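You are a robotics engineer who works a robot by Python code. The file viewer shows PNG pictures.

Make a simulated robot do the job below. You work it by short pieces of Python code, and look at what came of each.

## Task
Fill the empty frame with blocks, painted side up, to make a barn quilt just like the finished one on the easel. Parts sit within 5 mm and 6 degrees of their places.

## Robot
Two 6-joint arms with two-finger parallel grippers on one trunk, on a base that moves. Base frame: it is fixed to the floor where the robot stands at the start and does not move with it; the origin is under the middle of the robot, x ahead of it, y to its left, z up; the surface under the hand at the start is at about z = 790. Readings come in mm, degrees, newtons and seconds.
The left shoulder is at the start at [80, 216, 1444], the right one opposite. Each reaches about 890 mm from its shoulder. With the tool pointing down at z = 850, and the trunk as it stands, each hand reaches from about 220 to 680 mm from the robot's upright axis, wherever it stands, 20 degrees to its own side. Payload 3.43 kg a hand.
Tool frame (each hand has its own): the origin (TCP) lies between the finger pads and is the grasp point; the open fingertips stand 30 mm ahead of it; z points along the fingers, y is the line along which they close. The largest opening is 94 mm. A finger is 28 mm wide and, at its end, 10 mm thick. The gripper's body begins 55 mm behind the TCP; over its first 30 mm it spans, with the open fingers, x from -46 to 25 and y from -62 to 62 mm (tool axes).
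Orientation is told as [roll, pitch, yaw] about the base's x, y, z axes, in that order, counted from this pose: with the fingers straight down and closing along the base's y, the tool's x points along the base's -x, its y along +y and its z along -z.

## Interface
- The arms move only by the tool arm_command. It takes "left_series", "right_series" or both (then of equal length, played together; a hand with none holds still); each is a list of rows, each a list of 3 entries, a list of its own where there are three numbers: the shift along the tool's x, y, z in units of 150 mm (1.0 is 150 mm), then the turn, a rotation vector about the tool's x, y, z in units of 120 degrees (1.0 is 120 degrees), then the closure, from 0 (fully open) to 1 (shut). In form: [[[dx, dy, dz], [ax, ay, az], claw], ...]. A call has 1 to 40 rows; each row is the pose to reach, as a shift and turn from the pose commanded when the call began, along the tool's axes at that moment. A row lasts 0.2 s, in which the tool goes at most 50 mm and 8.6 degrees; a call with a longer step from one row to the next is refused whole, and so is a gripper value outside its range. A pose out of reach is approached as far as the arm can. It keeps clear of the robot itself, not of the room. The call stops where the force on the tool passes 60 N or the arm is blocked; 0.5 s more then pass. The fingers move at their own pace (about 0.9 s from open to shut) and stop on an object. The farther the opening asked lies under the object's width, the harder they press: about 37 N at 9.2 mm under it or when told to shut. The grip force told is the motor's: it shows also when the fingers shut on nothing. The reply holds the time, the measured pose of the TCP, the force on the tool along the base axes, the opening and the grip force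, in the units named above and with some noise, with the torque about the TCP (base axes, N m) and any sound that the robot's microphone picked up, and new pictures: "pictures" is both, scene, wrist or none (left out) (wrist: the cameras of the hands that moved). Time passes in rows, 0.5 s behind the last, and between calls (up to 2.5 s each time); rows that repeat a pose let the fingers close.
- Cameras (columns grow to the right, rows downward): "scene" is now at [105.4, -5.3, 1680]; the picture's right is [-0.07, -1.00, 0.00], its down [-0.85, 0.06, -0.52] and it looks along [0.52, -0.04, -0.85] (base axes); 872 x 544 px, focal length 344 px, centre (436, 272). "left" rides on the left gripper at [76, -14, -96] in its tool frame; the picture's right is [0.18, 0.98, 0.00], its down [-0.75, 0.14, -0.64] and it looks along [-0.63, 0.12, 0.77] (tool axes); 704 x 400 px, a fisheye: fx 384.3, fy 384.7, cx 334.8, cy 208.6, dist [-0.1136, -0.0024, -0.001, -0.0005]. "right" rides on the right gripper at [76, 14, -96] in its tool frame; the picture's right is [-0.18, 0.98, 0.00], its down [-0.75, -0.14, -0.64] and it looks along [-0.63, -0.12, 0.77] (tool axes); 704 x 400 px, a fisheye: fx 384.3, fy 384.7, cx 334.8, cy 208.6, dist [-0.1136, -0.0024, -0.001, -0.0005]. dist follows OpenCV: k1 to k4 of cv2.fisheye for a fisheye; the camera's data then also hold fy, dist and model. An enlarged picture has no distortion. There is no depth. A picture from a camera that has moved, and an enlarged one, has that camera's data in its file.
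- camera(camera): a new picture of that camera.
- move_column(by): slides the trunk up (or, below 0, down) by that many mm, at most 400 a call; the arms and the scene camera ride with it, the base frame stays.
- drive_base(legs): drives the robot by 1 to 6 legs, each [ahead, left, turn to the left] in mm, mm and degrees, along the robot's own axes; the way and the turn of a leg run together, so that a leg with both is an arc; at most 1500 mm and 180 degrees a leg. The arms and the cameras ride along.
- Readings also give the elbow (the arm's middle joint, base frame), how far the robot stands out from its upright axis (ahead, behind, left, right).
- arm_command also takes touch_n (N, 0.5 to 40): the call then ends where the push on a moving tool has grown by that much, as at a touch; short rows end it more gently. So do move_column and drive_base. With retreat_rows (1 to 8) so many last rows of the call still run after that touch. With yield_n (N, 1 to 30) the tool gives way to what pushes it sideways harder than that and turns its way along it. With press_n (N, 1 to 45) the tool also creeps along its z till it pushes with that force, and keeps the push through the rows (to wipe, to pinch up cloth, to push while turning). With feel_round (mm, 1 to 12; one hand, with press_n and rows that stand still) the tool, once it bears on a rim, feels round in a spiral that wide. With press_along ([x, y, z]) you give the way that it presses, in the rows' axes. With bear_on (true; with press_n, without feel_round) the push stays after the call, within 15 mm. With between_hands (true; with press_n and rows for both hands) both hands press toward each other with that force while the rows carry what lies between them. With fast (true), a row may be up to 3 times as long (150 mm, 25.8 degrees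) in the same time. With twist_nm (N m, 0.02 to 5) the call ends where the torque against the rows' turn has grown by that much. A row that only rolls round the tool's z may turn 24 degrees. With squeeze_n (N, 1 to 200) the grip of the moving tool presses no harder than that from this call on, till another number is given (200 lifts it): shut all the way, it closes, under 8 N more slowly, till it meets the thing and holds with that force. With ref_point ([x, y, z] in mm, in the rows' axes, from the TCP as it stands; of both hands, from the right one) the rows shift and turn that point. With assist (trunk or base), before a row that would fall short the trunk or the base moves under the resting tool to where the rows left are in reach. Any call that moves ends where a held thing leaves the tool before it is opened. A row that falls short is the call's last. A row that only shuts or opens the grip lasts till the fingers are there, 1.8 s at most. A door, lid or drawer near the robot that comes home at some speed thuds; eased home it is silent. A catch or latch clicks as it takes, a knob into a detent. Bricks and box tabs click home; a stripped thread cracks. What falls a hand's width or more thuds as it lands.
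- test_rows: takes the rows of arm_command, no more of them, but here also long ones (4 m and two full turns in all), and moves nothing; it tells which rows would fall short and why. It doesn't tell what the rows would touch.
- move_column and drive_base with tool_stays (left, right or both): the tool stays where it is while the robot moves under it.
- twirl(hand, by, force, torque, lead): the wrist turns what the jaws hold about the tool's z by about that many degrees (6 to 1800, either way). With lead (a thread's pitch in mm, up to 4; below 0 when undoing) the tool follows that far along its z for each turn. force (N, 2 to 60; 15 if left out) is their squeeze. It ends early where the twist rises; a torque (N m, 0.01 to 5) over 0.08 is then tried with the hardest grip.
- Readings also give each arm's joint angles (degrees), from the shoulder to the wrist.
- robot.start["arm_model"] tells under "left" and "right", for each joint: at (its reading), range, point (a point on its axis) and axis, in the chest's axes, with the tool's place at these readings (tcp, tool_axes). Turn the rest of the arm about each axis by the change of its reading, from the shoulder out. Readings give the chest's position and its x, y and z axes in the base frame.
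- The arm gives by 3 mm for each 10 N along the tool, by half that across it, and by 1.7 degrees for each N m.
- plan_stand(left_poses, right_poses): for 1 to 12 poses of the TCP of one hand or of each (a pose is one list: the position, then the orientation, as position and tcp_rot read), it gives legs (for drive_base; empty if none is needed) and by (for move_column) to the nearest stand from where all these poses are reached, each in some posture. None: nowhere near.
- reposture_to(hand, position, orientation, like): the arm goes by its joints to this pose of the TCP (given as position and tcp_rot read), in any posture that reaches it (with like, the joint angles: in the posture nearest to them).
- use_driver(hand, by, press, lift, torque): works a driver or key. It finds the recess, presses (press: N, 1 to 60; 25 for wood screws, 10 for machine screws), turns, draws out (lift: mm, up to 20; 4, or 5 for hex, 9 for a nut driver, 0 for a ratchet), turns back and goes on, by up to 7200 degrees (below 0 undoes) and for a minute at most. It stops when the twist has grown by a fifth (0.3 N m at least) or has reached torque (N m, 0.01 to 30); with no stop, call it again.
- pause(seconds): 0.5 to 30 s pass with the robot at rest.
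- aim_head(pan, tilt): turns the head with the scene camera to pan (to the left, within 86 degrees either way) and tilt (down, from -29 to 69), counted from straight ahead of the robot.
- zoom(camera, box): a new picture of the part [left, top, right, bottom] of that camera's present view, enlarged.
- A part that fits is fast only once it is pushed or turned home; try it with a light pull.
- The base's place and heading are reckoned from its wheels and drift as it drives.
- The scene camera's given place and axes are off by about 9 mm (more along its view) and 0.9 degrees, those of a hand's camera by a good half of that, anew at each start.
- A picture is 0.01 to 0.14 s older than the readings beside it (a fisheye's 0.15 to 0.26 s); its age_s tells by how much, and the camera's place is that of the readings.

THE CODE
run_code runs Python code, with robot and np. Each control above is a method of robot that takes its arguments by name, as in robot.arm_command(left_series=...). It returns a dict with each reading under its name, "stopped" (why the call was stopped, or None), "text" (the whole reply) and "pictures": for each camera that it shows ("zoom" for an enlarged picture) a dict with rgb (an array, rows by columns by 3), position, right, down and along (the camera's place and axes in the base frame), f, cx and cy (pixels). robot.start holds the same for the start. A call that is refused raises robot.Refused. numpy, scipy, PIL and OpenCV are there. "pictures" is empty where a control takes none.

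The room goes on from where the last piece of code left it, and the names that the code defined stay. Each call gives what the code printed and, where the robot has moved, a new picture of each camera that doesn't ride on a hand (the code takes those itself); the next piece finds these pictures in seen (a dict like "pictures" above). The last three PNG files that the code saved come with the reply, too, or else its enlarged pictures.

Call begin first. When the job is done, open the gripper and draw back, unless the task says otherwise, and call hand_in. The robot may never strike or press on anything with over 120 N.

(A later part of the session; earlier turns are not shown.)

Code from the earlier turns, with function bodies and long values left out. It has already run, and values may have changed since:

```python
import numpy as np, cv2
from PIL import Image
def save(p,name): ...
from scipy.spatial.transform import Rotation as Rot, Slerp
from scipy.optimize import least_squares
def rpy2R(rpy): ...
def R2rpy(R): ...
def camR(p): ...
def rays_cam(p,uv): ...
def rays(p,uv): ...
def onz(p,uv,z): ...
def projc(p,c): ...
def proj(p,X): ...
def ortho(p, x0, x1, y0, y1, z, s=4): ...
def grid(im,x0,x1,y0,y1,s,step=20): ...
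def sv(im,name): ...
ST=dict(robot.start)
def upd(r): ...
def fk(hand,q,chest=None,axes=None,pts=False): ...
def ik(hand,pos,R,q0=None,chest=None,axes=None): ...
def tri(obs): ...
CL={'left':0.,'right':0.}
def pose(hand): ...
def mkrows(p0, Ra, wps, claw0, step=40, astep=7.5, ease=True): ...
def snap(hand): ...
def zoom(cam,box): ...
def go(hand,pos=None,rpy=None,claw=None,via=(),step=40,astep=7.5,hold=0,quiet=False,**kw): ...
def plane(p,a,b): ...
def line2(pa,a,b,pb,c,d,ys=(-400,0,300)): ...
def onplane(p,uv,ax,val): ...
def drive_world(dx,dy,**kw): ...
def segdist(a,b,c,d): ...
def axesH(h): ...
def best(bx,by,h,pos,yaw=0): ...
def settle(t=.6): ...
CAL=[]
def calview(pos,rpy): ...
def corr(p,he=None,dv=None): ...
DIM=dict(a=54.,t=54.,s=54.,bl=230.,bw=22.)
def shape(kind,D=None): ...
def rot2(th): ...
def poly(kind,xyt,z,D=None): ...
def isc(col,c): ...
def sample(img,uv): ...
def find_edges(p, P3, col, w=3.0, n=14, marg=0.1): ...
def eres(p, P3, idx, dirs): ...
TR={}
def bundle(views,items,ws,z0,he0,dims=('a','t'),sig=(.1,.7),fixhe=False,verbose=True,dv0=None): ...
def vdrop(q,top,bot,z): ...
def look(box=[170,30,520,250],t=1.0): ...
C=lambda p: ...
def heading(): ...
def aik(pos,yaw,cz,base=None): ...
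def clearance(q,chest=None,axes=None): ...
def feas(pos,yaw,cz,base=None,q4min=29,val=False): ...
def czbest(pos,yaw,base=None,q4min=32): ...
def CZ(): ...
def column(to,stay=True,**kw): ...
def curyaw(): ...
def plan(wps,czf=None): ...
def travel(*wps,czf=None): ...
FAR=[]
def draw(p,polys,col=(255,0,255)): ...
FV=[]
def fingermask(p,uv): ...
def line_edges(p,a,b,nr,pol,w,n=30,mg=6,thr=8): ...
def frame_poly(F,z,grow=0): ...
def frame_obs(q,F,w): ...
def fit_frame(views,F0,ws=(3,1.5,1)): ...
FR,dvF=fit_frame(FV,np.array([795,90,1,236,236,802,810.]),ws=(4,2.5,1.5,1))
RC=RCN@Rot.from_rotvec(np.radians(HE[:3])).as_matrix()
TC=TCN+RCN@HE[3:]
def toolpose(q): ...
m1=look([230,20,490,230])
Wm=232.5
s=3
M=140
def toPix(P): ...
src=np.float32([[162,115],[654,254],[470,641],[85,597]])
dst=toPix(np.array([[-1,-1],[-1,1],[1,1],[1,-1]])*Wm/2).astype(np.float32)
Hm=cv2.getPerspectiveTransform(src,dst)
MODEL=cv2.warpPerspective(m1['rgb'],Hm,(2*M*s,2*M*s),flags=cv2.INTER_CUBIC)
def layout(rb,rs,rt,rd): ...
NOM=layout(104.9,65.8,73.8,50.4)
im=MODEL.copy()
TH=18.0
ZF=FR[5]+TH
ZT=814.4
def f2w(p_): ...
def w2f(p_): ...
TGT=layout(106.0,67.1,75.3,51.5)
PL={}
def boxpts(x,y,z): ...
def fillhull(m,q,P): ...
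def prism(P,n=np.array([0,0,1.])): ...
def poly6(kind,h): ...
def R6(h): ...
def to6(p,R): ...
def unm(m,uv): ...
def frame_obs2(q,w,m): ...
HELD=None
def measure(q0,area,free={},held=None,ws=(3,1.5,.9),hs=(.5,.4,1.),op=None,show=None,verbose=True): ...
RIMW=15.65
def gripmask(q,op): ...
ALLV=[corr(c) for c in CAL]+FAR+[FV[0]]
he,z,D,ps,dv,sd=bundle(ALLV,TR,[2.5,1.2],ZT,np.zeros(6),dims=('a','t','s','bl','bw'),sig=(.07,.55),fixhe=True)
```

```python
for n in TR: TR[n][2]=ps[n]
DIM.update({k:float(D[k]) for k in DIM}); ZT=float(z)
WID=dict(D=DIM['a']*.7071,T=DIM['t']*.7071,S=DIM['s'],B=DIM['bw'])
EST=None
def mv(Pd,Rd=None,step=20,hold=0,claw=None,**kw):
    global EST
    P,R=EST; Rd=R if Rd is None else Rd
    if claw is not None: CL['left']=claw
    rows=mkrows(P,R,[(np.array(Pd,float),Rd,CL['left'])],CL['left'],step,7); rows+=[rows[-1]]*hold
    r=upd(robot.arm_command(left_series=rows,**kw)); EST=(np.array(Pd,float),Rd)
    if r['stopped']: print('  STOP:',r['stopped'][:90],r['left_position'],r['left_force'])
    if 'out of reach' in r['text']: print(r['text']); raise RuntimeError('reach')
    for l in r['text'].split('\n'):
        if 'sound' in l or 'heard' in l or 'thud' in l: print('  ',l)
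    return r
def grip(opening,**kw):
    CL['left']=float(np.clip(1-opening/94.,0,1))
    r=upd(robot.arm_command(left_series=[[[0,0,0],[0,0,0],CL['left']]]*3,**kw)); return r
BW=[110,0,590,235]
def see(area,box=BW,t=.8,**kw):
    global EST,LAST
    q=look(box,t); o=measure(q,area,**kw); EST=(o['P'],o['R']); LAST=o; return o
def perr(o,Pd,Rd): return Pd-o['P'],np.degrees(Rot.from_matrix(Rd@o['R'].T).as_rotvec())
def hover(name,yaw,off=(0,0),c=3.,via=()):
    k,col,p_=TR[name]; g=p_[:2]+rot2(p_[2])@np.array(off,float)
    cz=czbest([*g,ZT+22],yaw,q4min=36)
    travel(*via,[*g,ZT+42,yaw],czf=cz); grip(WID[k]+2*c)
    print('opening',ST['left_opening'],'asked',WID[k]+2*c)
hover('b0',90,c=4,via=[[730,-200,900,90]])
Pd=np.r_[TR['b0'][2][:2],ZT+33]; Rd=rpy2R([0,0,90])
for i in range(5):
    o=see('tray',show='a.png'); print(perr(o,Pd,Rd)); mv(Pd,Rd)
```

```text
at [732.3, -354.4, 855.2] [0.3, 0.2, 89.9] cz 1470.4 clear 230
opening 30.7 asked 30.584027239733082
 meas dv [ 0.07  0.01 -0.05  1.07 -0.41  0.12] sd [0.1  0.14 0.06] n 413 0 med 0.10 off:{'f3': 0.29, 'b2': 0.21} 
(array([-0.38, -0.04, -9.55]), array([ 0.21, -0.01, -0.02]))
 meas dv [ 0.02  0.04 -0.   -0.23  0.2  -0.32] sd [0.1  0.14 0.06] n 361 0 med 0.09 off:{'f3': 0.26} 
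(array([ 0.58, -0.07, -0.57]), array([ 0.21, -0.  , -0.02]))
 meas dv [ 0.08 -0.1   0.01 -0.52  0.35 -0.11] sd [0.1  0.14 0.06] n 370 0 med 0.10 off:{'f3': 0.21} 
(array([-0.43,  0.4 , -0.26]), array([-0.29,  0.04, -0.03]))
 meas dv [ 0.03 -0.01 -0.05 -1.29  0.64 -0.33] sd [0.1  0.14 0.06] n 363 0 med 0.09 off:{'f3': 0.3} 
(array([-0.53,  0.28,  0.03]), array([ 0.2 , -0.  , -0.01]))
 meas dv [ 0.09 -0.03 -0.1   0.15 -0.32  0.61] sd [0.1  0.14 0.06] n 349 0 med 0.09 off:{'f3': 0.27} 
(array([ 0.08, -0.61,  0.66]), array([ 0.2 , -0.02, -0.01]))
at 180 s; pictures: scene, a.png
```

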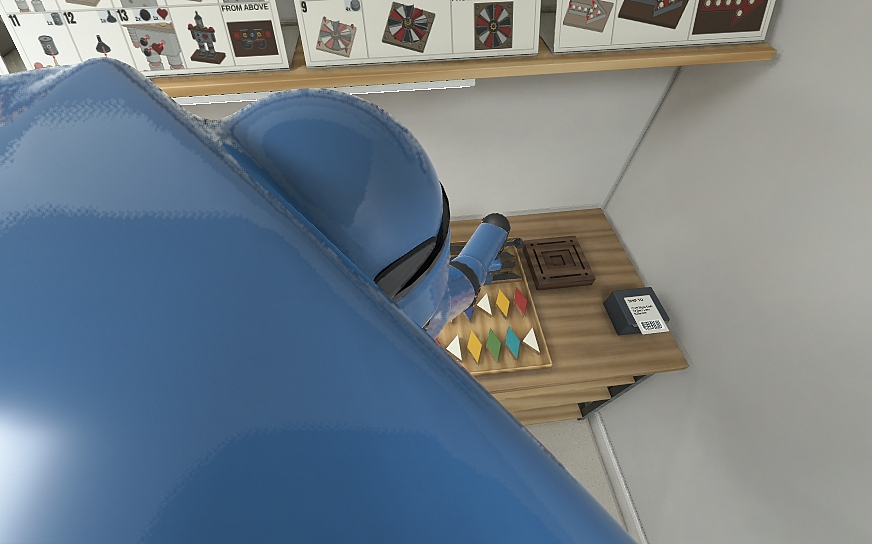

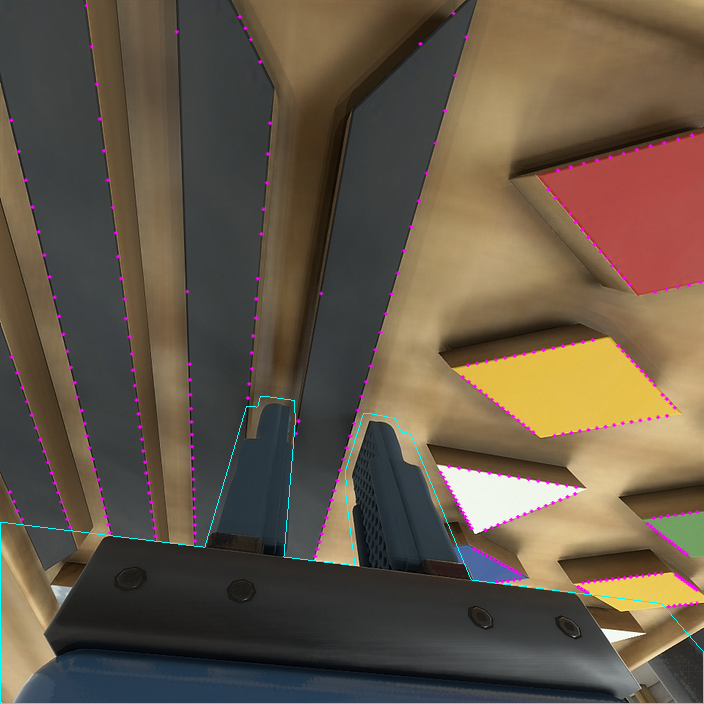

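```python
def rep(tag):
    o=see('tray',verbose=False,ws=(2.5,1)); e=perr(o,Pd,Rd); print(tag,-e[0],-e[1],ST['left_joint angles'],np.array(ST['left_position'])-Pd); return o
rep('start'); rep('pause')
for i in range(2): mv(EST[0]); rep('zero')
for d in ([.4,0,0],[.4,0,0],[-.4,0,0],[-.4,0,0],[0,.4,0],[0,.4,0],[0,-.4,0],[0,-.4,0],[0,0,10],[0,0,-10]):
    mv(EST[0]+d); rep(str(d))
```

```text
start [-0.06  0.28  0.07] [ 0.29 -0.04  0.02] [35.6, 31.4, 0.0, 41.4, -0.3, -73.0, 120.7] [-0.17 -0.36 -1.42]
pause [-0.04  0.26  0.04] [ 0.29 -0.04  0.02] [35.6, 31.4, 0.0, 41.4, -0.3, -73.0, 120.7] [-0.17 -0.26 -1.42]
zero [-0.04  0.26  0.07] [ 0.29 -0.04  0.03] [35.6, 31.4, 0.0, 41.4, -0.3, -73.0, 120.7] [-0.17 -0.26 -1.42]
zero [-0.03  0.24  0.07] [ 0.3  -0.05  0.02] [35.6, 31.4, 0.0, 41.4, -0.3, -73.0, 120.7] [-0.17 -0.26 -1.42]
[0.4, 0, 0] [ 1.02  0.02 -0.23] [ 0.32 -0.04  0.02] [35.7, 31.8, 0.0, 40.8, -0.3, -72.7, 120.7] [-0.27  0.34 -1.12]
[0.4, 0, 0] [ 1.01 -0.01 -0.26] [ 0.34 -0.05  0.01] [35.7, 31.8, 0.0, 40.8, -0.3, -72.7, 120.7] [-0.27  0.34 -1.02]
[-0.4, 0, 0] [ 0.2  -0.05  0.01] [ 0.28 -0.02  0.02] [35.6, 31.5, 0.0, 41.2, -0.3, -72.9, 120.7] [-0.37  0.54 -0.32]
[-0.4, 0, 0] [-0.69 -0.09 -0.33] [ 0.32 -0.04  0.02] [35.5, 31.4, 0.0, 41.5, -0.3, -73.0, 120.8] [-1.47  0.64 -1.42]
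[0, 0.4, 0] [-0.69 -0.07 -0.3 ] [ 0.32 -0.04  0.03] [35.5, 31.4, 0.0, 41.5, -0.3, -73.0, 120.8] [-1.47  0.64 -1.42]
[0, 0.4, 0] [-0.39  0.64  0.16] [ 0.31 -0.05  0.01] [35.6, 31.3, 0.0, 41.7, -0.3, -73.1, 120.7] [-1.37  0.74 -0.82]
[0, -0.4, 0] [-0.4   0.63  0.11] [ 0.32 -0.03  0.02] [35.6, 31.3, 0.0, 41.7, -0.3, -73.1, 120.7] [-1.47  0.74 -0.92]
[0, -0.4, 0] [-0.3   0.49 -0.18] [ 0.33 -0.06  0.01] [35.6, 31.4, 0.0, 41.5, -0.3, -73.0, 120.7] [-1.27  0.54 -1.22]
[0, 0, 10] [-0.08  0.25 10.03] [ 0.32 -0.04  0.01] [35.6, 30.3, 0.0, 45.4, -0.3, -75.8, 120.7] [-0.67  1.24  8.38]
[0, 0, -10] [-0.57  0.06  0.65] [ 0.29 -0.04  0.02] [35.6, 31.2, 0.0, 41.9, -0.3, -73.3, 120.7] [-1.87  1.04 -0.12]
at 196 s; pictures: scene, 247_zoom.png, 250_zoom.png, 253_zoom.png
```

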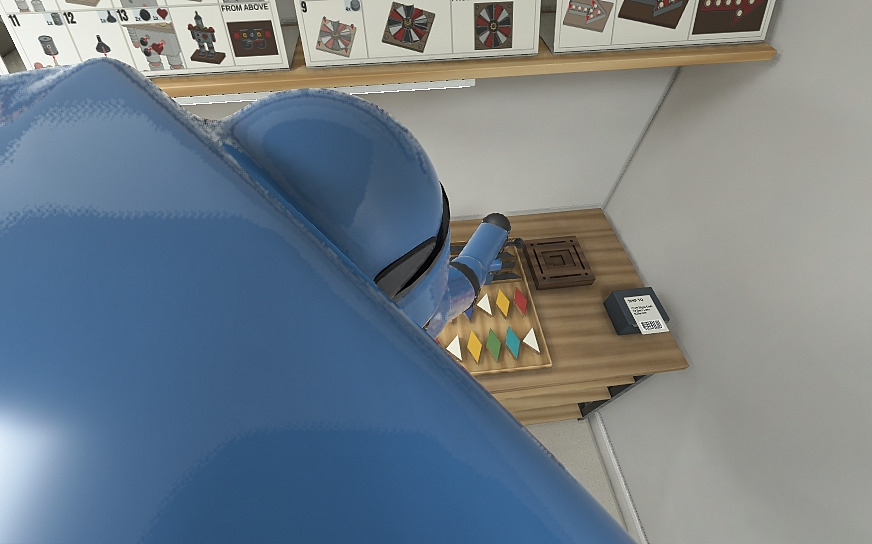

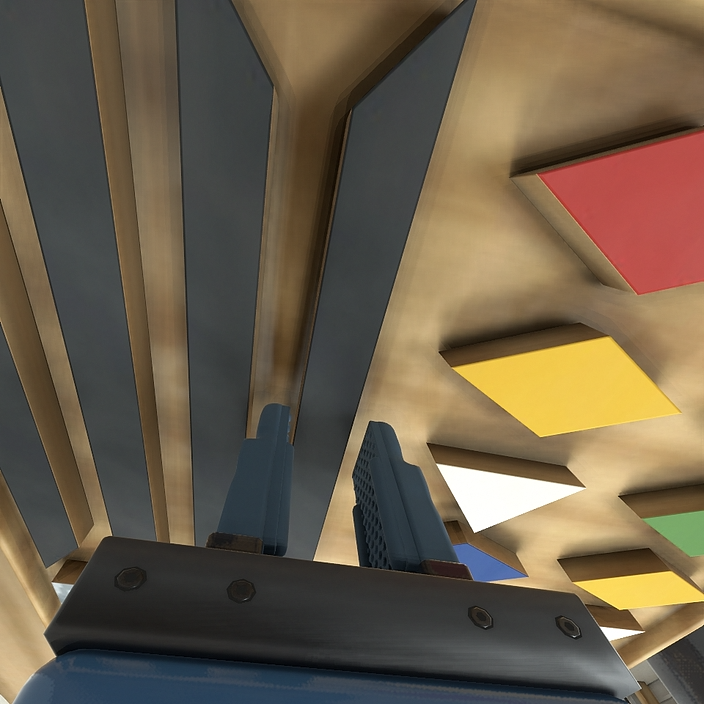

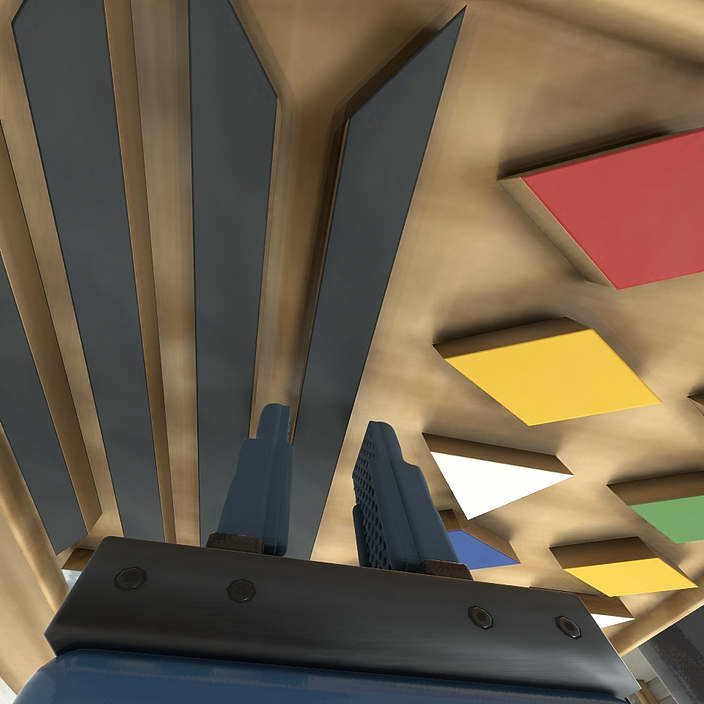

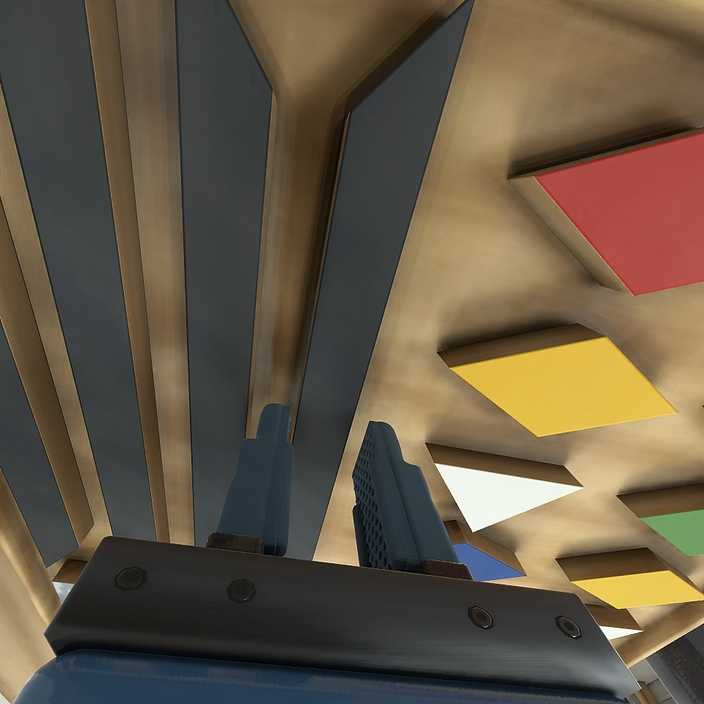

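```python
import os,glob
def tiltfix(R,Rd,tol=.4):
    e=np.degrees(Rot.from_matrix(Rd@R.T).as_rotvec())
    if np.hypot(e[0],e[1])<tol: e[:2]=0
    return Rot.from_rotvec(np.radians(e)).as_matrix()@R
def align(name,yaw_rel,off=(0,0),zup=3,tol=.6,n=5,show=None):
    for i in range(n):
        o=see('tray',free={name:1.5},verbose=False,show=show); p_=o['items'][name]
        if o['cnt'].get(name,0)>15: TR[name][2]=p_
        p_=TR[name][2]; Pd=np.r_[p_[:2]+rot2(p_[2])@np.array(off,float),ZT+30+zup]; Rd=rpy2R([0,0,p_[2]+yaw_rel]); e,a=perr(o,Pd,Rd)
        print(' align',e,a,'n',o['cnt'].get(name,0),sum(o['cnt'].values()))
        if np.hypot(*e[:2])<tol and abs(e[2])<1.5 and abs(a[2])<.4 and np.hypot(*a[:2])<.55: break
        mv(Pd,tiltfix(o['R'],Rd))
    return Pd
def grasp(name,Pd,depth=6.,sq=20,show=None):
    global HELD
    r=mv([Pd[0],Pd[1],ZT+30-depth],step=3,touch_n=5)
    if r['stopped']: raise RuntimeError('touched on the way down')
    o=see('tray',free={name:1.},verbose=False,t=.5); dep=ZT+30-o['P'][2]
    if abs(dep-depth)>.6: mv([*o['P'][:2],ZT+30-depth],step=3)
    r=grip(0,squeeze_n=sq); settle(.5); print(' grip',ST['left_opening'],ST['left_gripper_force'],ST['left_force'])
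    o=see('tray',free={name:1.5},verbose=False,t=.5,show=show); p_=o['items'][name]; k,col,_=TR.pop(name)
    h=np.r_[p_[:2],ZT,0,0,p_[2]]; HELD=dict(name=name,kind=k,col=col,p=o['R'].T@(h[:3]-o['P']),R=o['R'].T@R6(h))
    print(' in hand',HELD['p'],'n',o['cnt'].get(name))
def lift(show=None):
    mv(EST[0]+[0,0,40],step=12)
    o=see('tray',held=HELD,show=show); print(' slip',o['hp']-HELD['p'],np.degrees(Rot.from_matrix(o['hR']@HELD['R'].T).as_rotvec()),'open',ST['left_opening']); return o
Pd=align('b0',180); grasp('b0',Pd,show='a.png'); o=lift(show='b.png')
```

```text
align [ 0.54 -0.92 -0.72] [-0.29  0.09 -0.06] n 36 358
 align [ 0.56 -0.14  0.48] [-0.28  0.1  -0.06] n 41 356
 grip 22.2 18.3 [-0.6, -0.1, -0.2]
 in hand [ 0.91  1.   24.18] n 25
 meas dv [ 0.1   0.1  -0.1   0.08  0.3   0.03] sd [0.12 0.13 0.06] n 465 0 med 0.10  | held n 53 hp [ 0.58  0.85 23.74] sd [0.12 0.22 0.42]
 slip [-0.33 -0.15 -0.44] [-0.09  0.28 -0.09] open 22.2
at 204 s; pictures: scene, a.png, b.png
```

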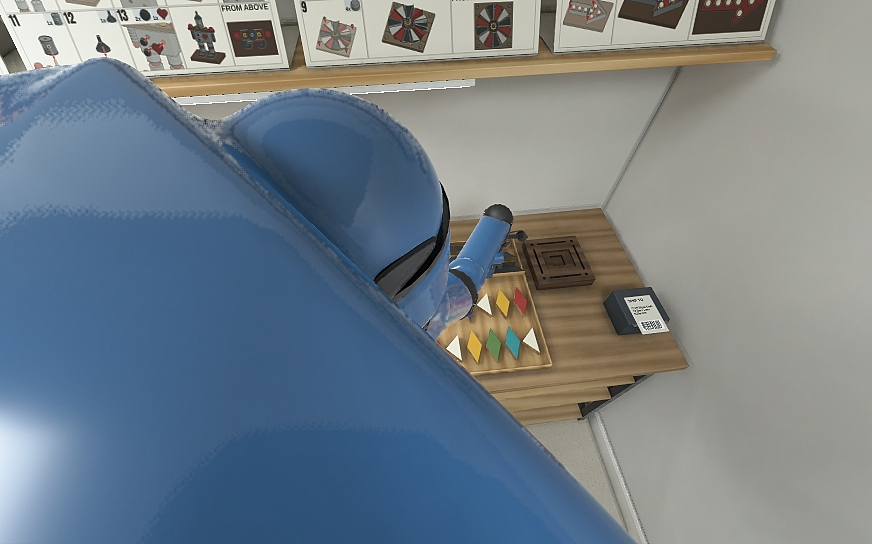

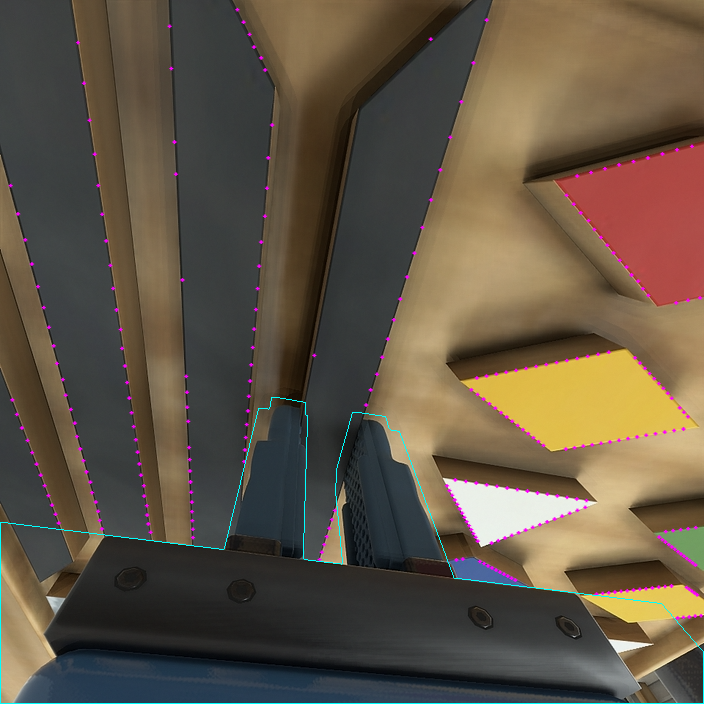

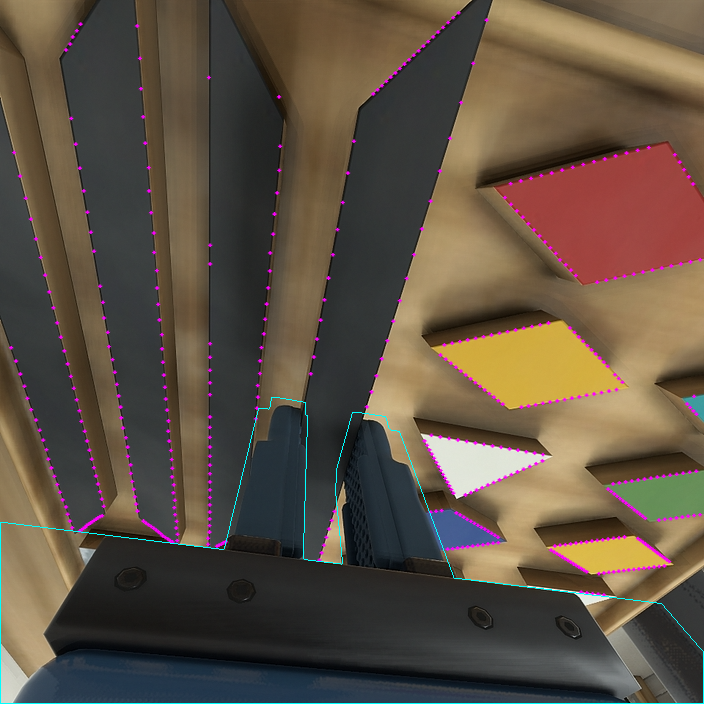

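```python
TC=TC+np.array([0,-.8,0]); HELD['p']=o['hp']+[0,-.8,0]; HELD['R']=o['hR']
def find_edges(p,P3,col,w=3.,n=14,marg=.1):
    img=np.asarray(p['rgb']).astype(np.float32); out=[]; H,W=img.shape[:2]
    nz=np.cross(P3[1]-P3[0],P3[2]-P3[1]); nz/=np.linalg.norm(nz)
    for i in range(len(P3)):
        a,b=P3[i],P3[(i+1)%len(P3)]; L=np.linalg.norm(b-a); d=(b-a)/L; nr=np.cross(d,nz)
        nn=max(n,int(L/4)); mg=max(2.5,min(marg*L,6))
        Xs=a+np.linspace(mg,L-mg,nn)[:,None]*d; Xs=Xs[(Xs-p['position'])@p['along']>20]
        if not len(Xs): continue
        for u0,u1,u2 in zip(proj(p,Xs),proj(p,Xs+nr),proj(p,Xs+d)):
            if not(8<u0[0]<W-8 and 8<u0[1]<H-8): continue
            t=(u2-u0)/np.linalg.norm(u2-u0); nv=np.array([t[1],-t[0]]); k=nv@(u1-u0)
            if k<0: nv=-nv; k=-k
            m=int(w*k); ts=np.arange(-m-9,m+6.1,.5); uv=u0+ts[:,None]*nv
            if not ((uv>1)&(uv<H-2)).all(): continue
            c=sample(img,np.stack([uv,uv+t,uv-t])).mean(0); ins=isc(col,c)
            if col=='dark':
                ref=np.median(c[:6],0)
                if not isc(col,ref): continue
                ins=ins&(np.linalg.norm(c-ref,axis=1)<19)
            cand=[j for j in np.nonzero(ins[:-1]&~ins[1:])[0]+1 if 9<=j<len(ts)-6 and ins[j-8:j].all()]
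            if not cand: continue
            j=min(cand,key=lambda j:abs(ts[j]))
            cin=c[j-8:j-4].mean(0); seg=np.linalg.norm(c[j-4:j+6]-cin,axis=1); top=seg[:8].max()
            if top<18: continue
            jj=np.argmax(seg>top/2)
            if jj==0: continue
            f=(top/2-seg[jj-1])/(seg[jj]-seg[jj-1]); out.append((i,u0+(ts[j-4+jj-1]+f*.5)*nv))
    return out
def tooltarget(w,ztop,hp,hR):
    Rd=Rot.from_euler('z',w[2],degrees=True).as_matrix()@hR.T; return np.r_[w[:2],ztop]-Rd@hp,Rd
def wrap(a): return (a+180)%360-180
def carry(slot,yaw,d0=(0,0),via=(),zc=884):
    w=f2w(TGT[slot][2]+np.r_[d0,0]); 
    if HELD['kind'] in 'D' and abs(wrap(R2rpy(tooltarget(w,0,HELD['p'],HELD['R'])[1])[2]-yaw))>90:
        HELD['R']=HELD['R']@np.diag([-1.,-1,1])
    Pd,Rd=tooltarget(w,ZF+TH+5,HELD['p'],HELD['R']); y=yaw+wrap(R2rpy(Rd)[2]-yaw); assert abs(y-yaw)<5,(y,yaw)
    cz=czbest([*Pd[:2],845],y,q4min=33)
    travel(*via,[*Pd[:2],zc,y],[*Pd,y],czf=cz)
def servo(slot,ztop,d0=(0,0),tol=.4,atol=.2,ztol=.8,n=7,show=None,box=BW):
    w=f2w(TGT[slot][2]+np.r_[d0,0]); rad=np.abs(shape(HELD['kind'])).max()
    for i in range(n):
        o=see('frame',held=HELD,show=show,verbose=False,box=box,hs=(.3,.3)); h=o['h']; e=np.r_[w[:2],ztop]-h[:3]; a=wrap(w[2]-h[5])
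        print(' servo',e,'yaw %.2f'%a,'tilt',h[3:5],'n',o['nh'],sum(o['cnt'].values()),o['nf'],'sd',o['sd'][3:6],'slip',o['hp']-HELD['p'],{k:v for k,v in o['rms'].items() if v>.2})
        if o['nh']<15: raise RuntimeError('held block not seen')
        if np.hypot(*e[:2])<tol and abs(a)<atol and abs(e[2])<ztol and np.hypot(*h[3:5])<.7: return o
        if i==n-1: break
        Pd,Rd=tooltarget(w,ztop,o['hp'],o['hR']); Rd=tiltfix(o['R'],Rd,.55); Pd=np.r_[w[:2],ztop]-Rd@o['hp']
        r=mv(Pd,Rd,step=4,touch_n=5)
        if r['stopped']: raise RuntimeError('touch in servo')
    print(' (not converged)'); return o
carry('Bnear',90,d0=(2.5,0),via=[[740,-150,886,90],[760,60,886,90]])
o=servo('Bnear',ZF+TH+3,d0=(2.5,0),tol=.8,show='a.png')
```

```text
at [692.7, 88.8, 866.0] [0.1, 0.3, 90.9] cz 1508.1 clear 29
 servo [-1.91  0.46 -4.65] yaw 0.23 tilt [-0.66  0.16] n 75 0 13 sd [0.99 0.45 0.22] slip [-0.65 -0.33  0.17] {}
 servo [1.05 0.39 1.44] yaw -0.07 tilt [-0.06  0.08] n 75 0 4 sd [0.99 0.84 0.64] slip [-0.86 -0.1   0.2 ] {}
 servo [ 0.2  -1.11 -1.58] yaw -0.12 tilt [0.1  0.06] n 75 0 8 sd [0.99 0.47 0.99] slip [-0.87 -0.08  0.24] {}
 servo [0.43 0.68 1.42] yaw -0.05 tilt [-0.2  0.2] n 75 0 0 sd [1. 1. 1.] slip [-0.77 -0.02  0.12] {}
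 servo [-0.32 -0.75 -2.  ] yaw -0.16 tilt [0.04 0.05] n 73 0 11 sd [0.99 0.47 0.99] slip [-0.93 -0.09  0.19] {}
 servo [1.27 1.36 1.63] yaw -0.05 tilt [0.03 0.16] n 75 0 4 sd [0.99 0.84 0.65] slip [-0.88 -0.07  0.16] {}
 servo [-0.11 -0.16  1.14] yaw 0.05 tilt [-0.11  0.19] n 75 0 0 sd [1. 1. 1.] slip [-0.74 -0.26  0.23] {}
 (not converged)
at 221 s; pictures: scene, a.png
```

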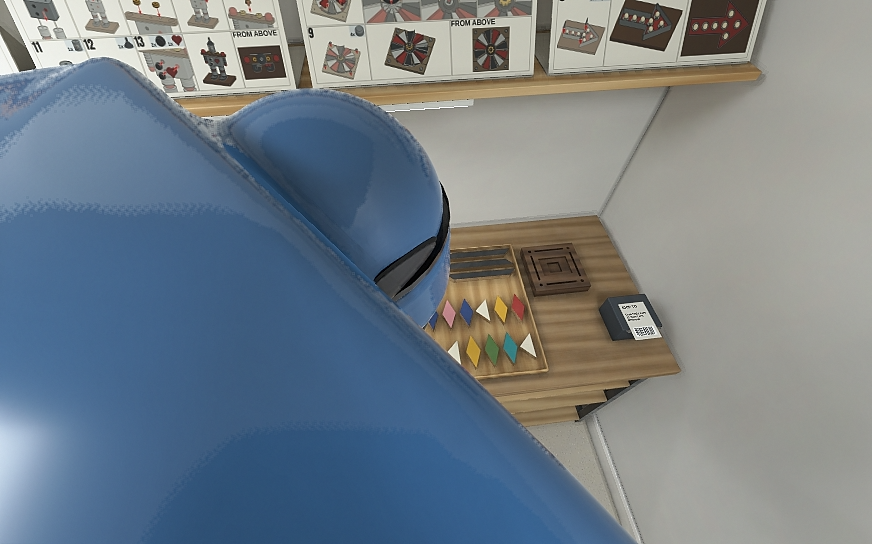

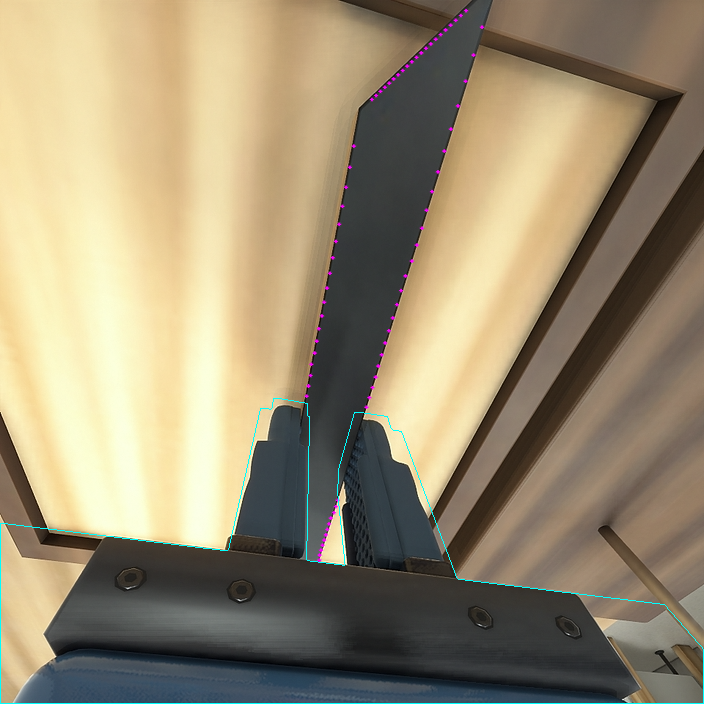

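```python
q=LAST['q']
print('rod base now',onz(q,[[603,528]],815))
print('floor corners now',onz(q,[[657,100],[48,531]],FR[5]))
print('stand edge',onz(q,[[700,180],[470,545]],815))
print('m1 floor corner',onz(m1,[[524,55]],FR[5]))
print(frame_poly(FR,FR[5]))
print(FR)
a=grid(ortho(q,500,960,-80,260,FR[6],1.5),500,960,-80,260,1.5,50); b=grid(ortho(FV[3],500,960,-80,260,FR[6],1.5),500,960,-80,260,1.5,50); c=grid(ortho(m1,500,960,-80,260,FR[6],1.5),500,960,-80,260,1.5,50)
sv(np.hstack([a,b,c]),'a.png')
```

```text
rod base now [[515.63 123.47 815.  ]]
floor corners now [[613.75 -30.57 801.57]
 [845.48 206.96 801.57]]
stand edge [[595.37 -15.3  815.  ]
 [584.92 152.49 815.  ]]
m1 floor corner [[609.55 206.48 801.57]]
[[915.01 -26.24 801.57]
 [911.49 209.68 801.57]
 [675.56 206.15 801.57]
 [679.09 -29.77 801.57]]
[795.29  89.95   0.86 235.95 235.95 801.57 811.59]
at 221 s; pictures: a.png
```

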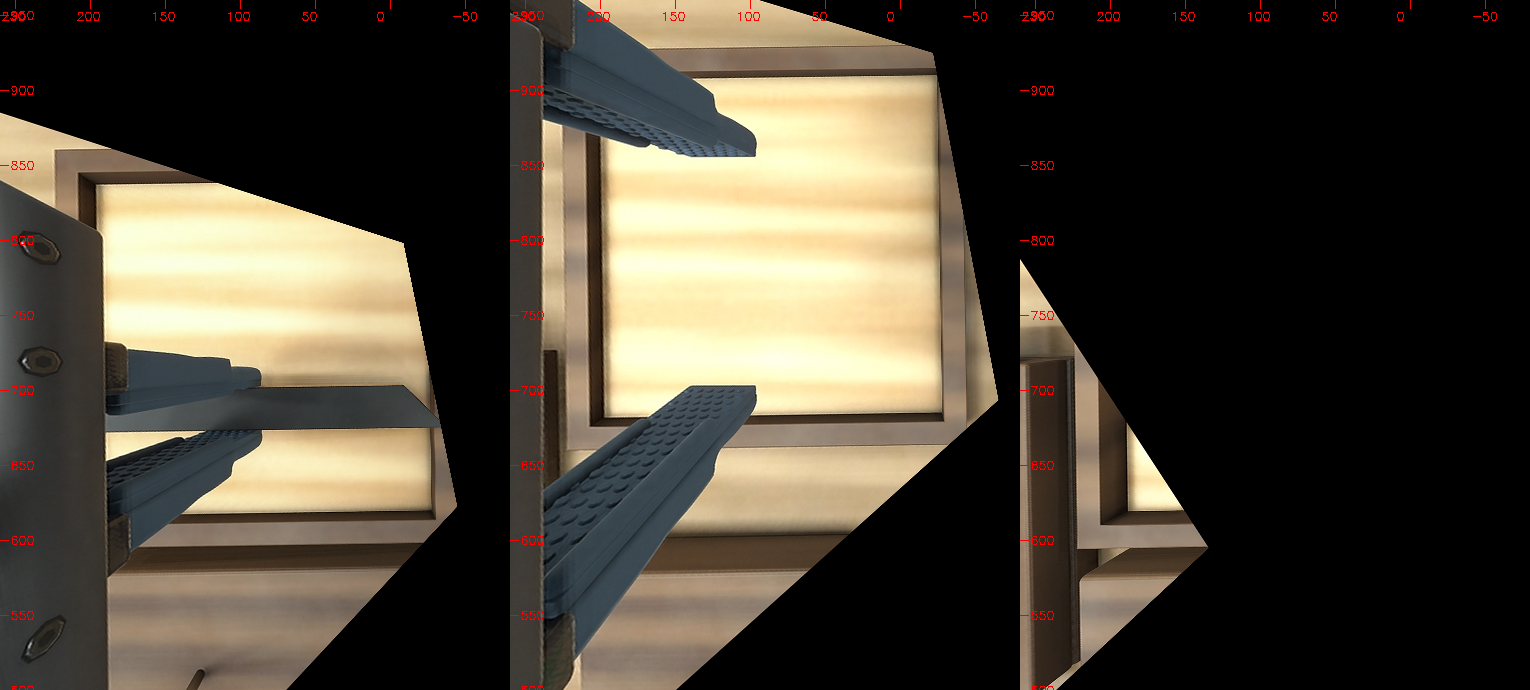

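```python
fs=sorted(glob.glob('*_zoom.png')); print([f[:3] for f in fs])
im=Image.open(fs[-1]); print(im.info)
for f in fs:
    im=Image.open(f)
    if 150<int(f[:3])<200: print(f,str(im.info)[:330])
```

```text
[]
Traceback (most recent call last):
  File "code42", line 3, in <module>
    im=Image.open(fs[-1]); print(im.info)
                  ~~^^^^
IndexError: list index out of range
at 221 s; pictures: none, as the robot has not moved
```

```python
zz=zoom('left',[270,90,430,230]); Rt=rpy2R([.1,.3,0]); Rc_=Rt@RC
qq=dict(zz); qq['position']=np.array([790.45,59.59,861.56])+Rt@TC; qq['right'],qq['down'],qq['along']=Rc_.T
print('far floor line just before the touch test',onz(qq,[[0,559],[158,579],[620,641],[703,651]],FR[5]))
FR_OLD=FR.copy(); FR[0]-=65.5; 
o=see('frame',held=HELD,show='a.png',ws=(4,2,1))
save(look([250,0,700,300]),'b.png')
```

```text
far floor line just before the touch test [[849.78  28.1  801.57]
 [849.4   48.72 801.57]
 [848.85 111.82 801.57]
 [848.55 123.54 801.57]]
 meas dv [-0.02 -0.03  0.02 -0.44  0.71  0.07] sd [0.41 0.33 0.1 ] n 0 104 med 0.06  | held n 75 hp [-0.12  0.03 24.3 ] sd [0.11 0.2  0.41]
at 222 s; pictures: scene, a.png, b.png
```

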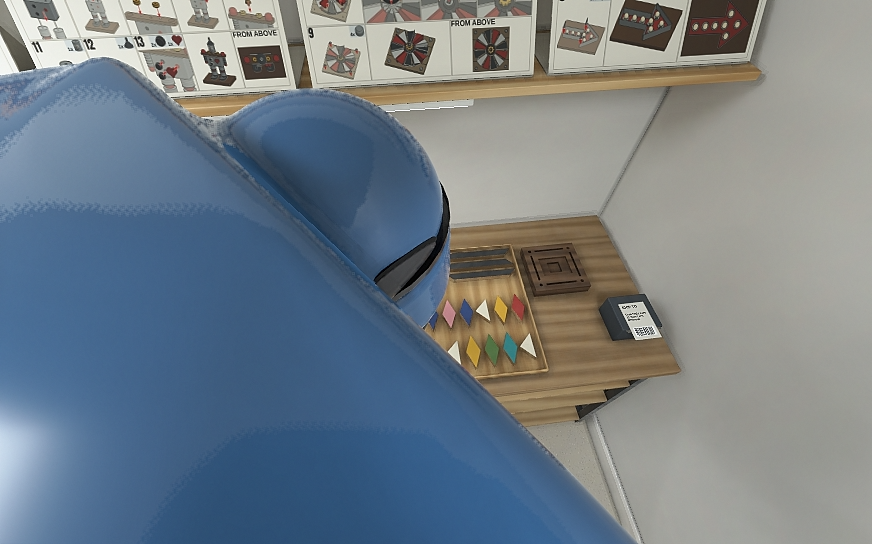

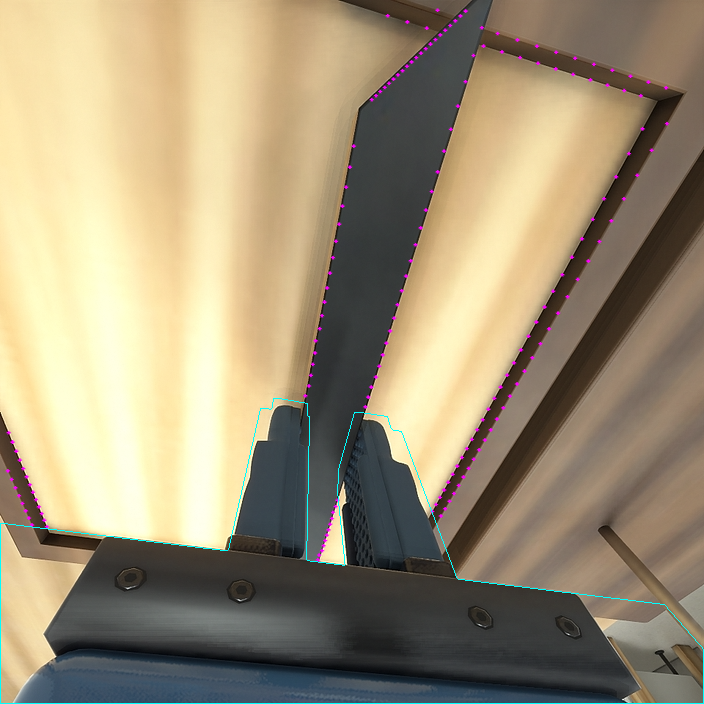

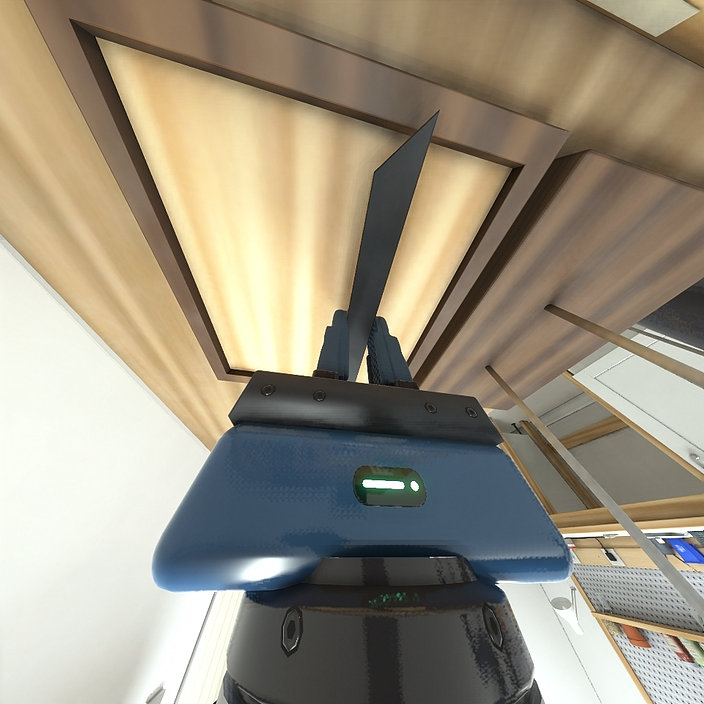

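```python
def servo(slot,ztop,d0=(0,0),tol=.4,atol=.2,ztol=.8,n=7,show=None,box=BW):
    w=f2w(TGT[slot][2]+np.r_[d0,0])
    for i in range(n):
        o=see('frame',held=HELD,show=show,verbose=False,box=box,hs=(.3,.3)); h=o['h']; e=np.r_[w[:2],ztop]-h[:3]; a=wrap(w[2]-h[5])
        print(' servo',e,'yaw %.2f'%a,'tilt',h[3:5],'n',o['nh'],sum(o['cnt'].values()),o['nf'],'sd',o['sd'][3:6],'slip',o['hp']-HELD['p'],{k:v for k,v in o['rms'].items() if v>.2})
        if o['nh']<15: raise RuntimeError('held block not seen')
        if o['nf']+sum(o['cnt'].values())<45 or np.abs(o['dv'][3:]).max()>3: raise RuntimeError('frame not where mapped')
        if np.hypot(*e[:2])<tol and abs(a)<atol and abs(e[2])<ztol and np.hypot(*h[3:5])<.7: return o
        if i==n-1: break
        Pd,Rd=tooltarget(w,ztop,o['hp'],o['hR']); Rd=tiltfix(o['R'],Rd,.55); Pd=np.r_[w[:2],ztop]-Rd@o['hp']
        r=mv(Pd,Rd,step=4,touch_n=5)
        if r['stopped']: raise RuntimeError('touch in servo')
    print(' (not converged)'); return o
HELD['p']=o['hp']; HELD['R']=o['hR']
for n in TGT:
    w=f2w(TGT[n][2]); cz=czbest([*w[:2],845],0); print(n,w,cz,[round(feas([*w[:2],zz],0,cz,val=True)) for zz in (845,866,880)])
carry('Bleft',0,d0=(0,-2.5),via=[[700,90,886,90],[740,90,886,90],[740,90,886,0]])
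o=servo('Bleft',ZF+TH+3,d0=(0,-2.5),tol=.8,ztol=2,show='a.png')
```

```text
Bfar [835.77  91.54  90.86] 1398 [72, 64, 62]
Tfar [805.08  91.08  90.86] 1442 [71, 64, 63]
Bleft [728.2  195.94 180.86] 1470 [53, 49, 48]
Tleft [728.66 165.25 180.86] 1490 [56, 49, 49]
Bnear [623.8   88.37 270.86] 1506 [-9, 3, 8]
Tnear [654.5   88.83 270.86] 1506 [2, 12, 19]
Bright [731.37 -16.03   0.86] 1506 [70, 72, 74]
Tright [730.91  14.66   0.86] 1506 [59, 61, 63]
SFL [795.88 158.05  90.86] 1418 [62, 54, 51]
SFR [797.88  23.86  90.86] 1478 [90, 84, 83]
SNL [661.69 156.04  90.86] 1506 [19, 25, 30]
SNR [663.7   21.86  90.86] 1506 [28, 35, 40]
D0 [777.07 110.37  23.36] 1466 [61, 55, 55]
D1 [748.78 137.82  68.36] 1486 [59, 52, 51]
D2 [709.37 137.23 113.36] 1506 [40, 40, 42]
D3 [681.92 108.95 158.36] 1506 [16, 23, 28]
D4 [682.51  69.54 203.36] 1506 [18, 26, 31]
D5 [710.79  42.09 248.36] 1506 [40, 45, 48]
D6 [750.2   42.67 293.36] 1506 [63, 62, 63]
D7 [777.66  70.96 338.36] 1486 [74, 68, 67]
at [728.7, 193.4, 865.0] [0.0, -0.1, 0.6] cz 1469.9 clear 47
 servo [-0.92 -1.54 -2.36] yaw 0.64 tilt [ 0.09 -0.04] n 26 0 32 sd [0.33 0.42 0.98] slip [ 0.   -0.3   0.14] {}
Traceback (most recent call last):
  File "code44", line 19, in <module>
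    o=servo('Bleft',ZF+TH+3,d0=(0,-2.5),tol=.8,ztol=2,show='a.png')
  File "code44", line 8, in servo
    if o['nf']+sum(o['cnt'].values())<45 or np.abs(o['dv'][3:]).max()>3: raise RuntimeError('frame not where mapped')
                                                                         ^^^^^^^^^^^^^^^^^^^^^^^^^^^^^^^^^^^^^^^^^^^^
RuntimeError: frame not where mapped
at 229 s; pictures: scene, a.png
```

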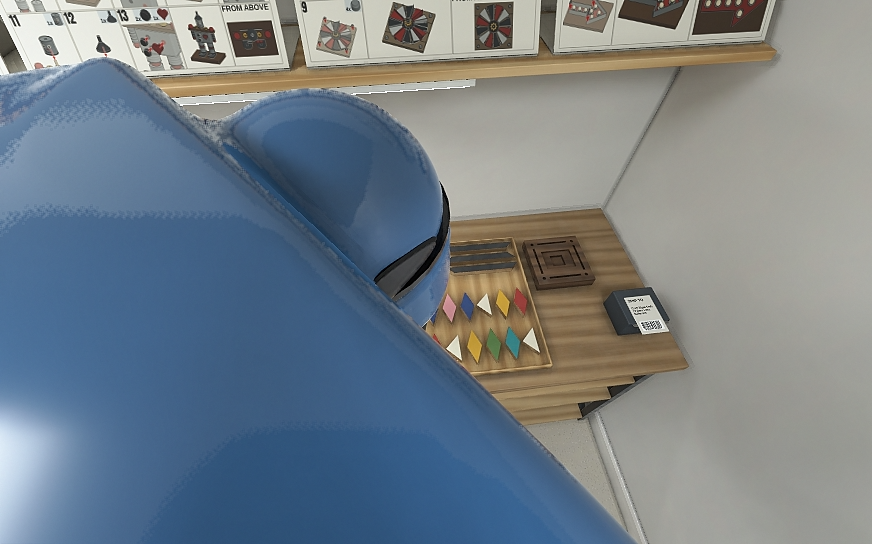

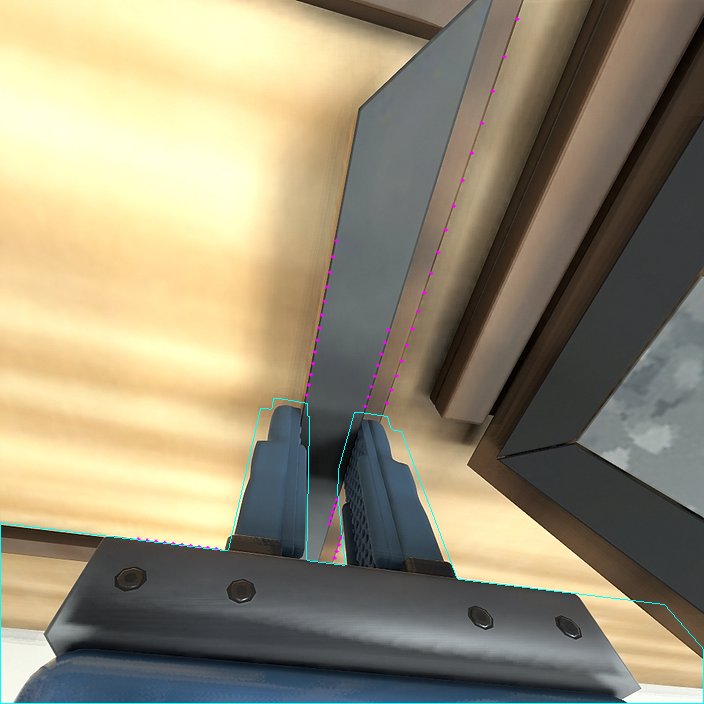

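```python
_isc=isc
def isc(col,c):
    if col=='dark':
        r,g,b=[c[...,i].astype(float) for i in range(3)]; return (r+g+b<450)&(g-r>-6)&(g-r<15)&(abs(b-g)<13)
    return _isc(col,c)
def measure(qs,area,free={},held=None,ws=(3,1.5,.9),hs=(.5,.4,1.),op=None,show=None,verbose=True):
    if isinstance(qs,dict): qs=[qs]
    q0=qs[0]; qs=[dict(q,position=q0['position'],right=q0['right'],down=q0['down'],along=q0['along']) for q in qs]
    items,z=(TR,ZT) if area=='tray' else (PL,ZF)
    op=ST['left_opening'] if op is None else op
    P,R=toolpose(q0); fn=list(free)
    vis=[n for n in items if np.linalg.norm(items[n][2][:2]-P[:2])<240]
    h0=to6(P+R@held['p'],R@held['R']) if held else np.zeros(0)
    x=np.r_[np.zeros(6),h0,np.concatenate([items[n][2] for n in fn]) if fn else []]; x0=x.copy(); o=6+len(h0)
    sg=np.r_[[.1]*3,[1.]*3,([2,2,hs[0],hs[1],hs[1],3] if held else []),np.concatenate([[free[n],free[n],free[n]] for n in fn]) if fn else []]
    mgs=[gripmask(q,op) for q in qs]; K=np.ones((5,5),np.uint8)
    def ip(x,n): return x[o+3*fn.index(n):o+3*fn.index(n)+3] if n in fn else items[n][2]
    for w in ws:
        ob={}; hob=[]; fo=[]; dots=[]
        for qi,mg in zip(qs,mgs):
            q=corr(qi,x[:6]); m=mg.copy(); dd=[]
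            if held:
                HP=poly6(held['kind'],x[6:12]); e=find_edges(qi,HP,held['col'],w,n=24 if qi is qs[0] else 8)
                e=[a for a in e if unm(mg,[a[1]])[0]]
                if len(e)>5: hob.append((np.array([a for a,b in e]),rays_cam(qi,[b for a,b in e]))); dd+=[b for a,b in e]
                mh=np.zeros_like(m); fillhull(mh,qi,prism(HP)); m|=cv2.dilate(mh,K)
            mp=np.zeros_like(m)
            for n in vis:
                PP=poly(items[n][0],ip(x,n),z); e=find_edges(q,PP,items[n][1],w,n=14 if qi is qs[0] else 8); e=[a for a in e if unm(m,[a[1]])[0]]
                if len(e)>3: ob.setdefault(n,[]).append((np.array([a for a,b in e]),rays_cam(qi,[b for a,b in e]))); dd+=[b for a,b in e]
                fillhull(mp,q,prism(PP))
            if area=='frame':
                f_=frame_obs2(q,w,m|cv2.dilate(mp,K)); fo+=f_
                for a in f_: dd+=list(a[3])
            dots.append(dd)
        cat=lambda L:(np.concatenate([a for a,b in L]),np.concatenate([b for a,b in L]))
        obs=[(n,*cat(L)) for n,L in ob.items()]; hob=cat(hob) if hob else None
        def res(x):
            q=corr(q0,x[:6]); r=[eres(q,poly(items[n][0],ip(x,n),z),i,d) for n,i,d in obs]+[eres(q,PP,i,d) for PP,i,d,e in fo]
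            if hob is not None: r.append(eres(q0,poly6(held['kind'],x[6:12]),hob[0],hob[1]))
            return r
        def f(x):
            r=np.concatenate(res(x)+[np.zeros(1)])/.15; r=np.sign(r)*np.sqrt(2*np.log1p(r*r/2)) if w<2 else np.sign(r)*np.sqrt(2*(np.sqrt(1+r*r)-1))
            return np.r_[.5*r,(x-x0)/sg]
        s=least_squares(f,x,max_nfev=20); x=s.x
    sd=np.sqrt(np.diag(np.linalg.inv(s.jac.T@s.jac))); q=corr(q0,x[:6]); Pw,Rw=toolpose(q); rr=res(x)
    out=dict(q=q,qs=[corr(a,x[:6]) for a in qs],P=Pw,R=Rw,dv=x[:6],sd=sd,items={n:ip(x,n).copy() for n in fn},isd={n:sd[o+3*i:o+3*i+3] for i,n in enumerate(fn)},cnt={n:len(i) for n,i,d in obs},nf=sum(len(a[1]) for a in fo))
    out['rms']={n:round(float(np.median(abs(r))),2) for (n,*_),r in zip(obs,rr)}
    if fo: out['rms']['frame']=round(float(np.median(abs(np.concatenate(rr[len(obs):len(obs)+len(fo)])))),2)
    if held:
        out['hp']=R.T@(x[6:9]-P); out['hR']=R.T@R6(x[6:12]); out['h']=to6(Pw+Rw@out['hp'],Rw@out['hR']); out['nh']=0 if hob is None else len(hob[0]); out['hsd']=sd[6:12]
    if verbose:
        bad={n:v for n,v in out['rms'].items() if v>.2}
        print(' meas dv',x[:6],'sd',sd[3:6],'n',sum(out['cnt'].values()),out['nf'],'med %.2f'%np.median(abs(np.concatenate(rr+[np.zeros(1)]))),('off:%s'%bad if bad else ''),('| held n %d hp %s sd %s'%(out['nh'],out['hp'],sd[6:9]) if held else ''))
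    if show:
        ims=[]
        for qi,dd in zip(qs,dots):
            im=np.ascontiguousarray(qi['rgb']).copy()
            for u in dd: cv2.circle(im,(int(u[0]*16),int(u[1]*16)),16,(255,0,255),-1,cv2.LINE_AA,4)
            ims.append(im[:600])
        sv(np.hstack(ims),show)
    return out
WIDE=[40,0,660,200]
def see(area,box=BW,t=.8,wide=None,**kw):
    global EST,LAST
    qs=[look(box,t)]
    if (area=='frame' if wide is None else wide): qs.append(corr(zoom('left',WIDE)))
    o=measure(qs,area,**kw); EST=(o['P'],o['R']); LAST=o; return o
o=see('frame',held=HELD,show='a.png'); print([(q['f'],q['cx'],q['cy']) for q in o['qs']],o['h'],f2w(TGT['Bleft'][2]))
```

```text
meas dv [ 0.04  0.01  0.07  0.44  0.61 -1.95] sd [0.3  0.24 0.18] n 0 189 med 0.06  | held n 132 hp [ 0.39 -0.12 25.49] sd [0.17 0.1  0.38]
[(354.1, 311.2, 496.7), (188.7, 299.3, 404.4)] [ 726.87  194.83  842.67   -0.07   -0.38 -179.66] [728.2  195.94 180.86]
at 230 s; pictures: scene, a.png
```

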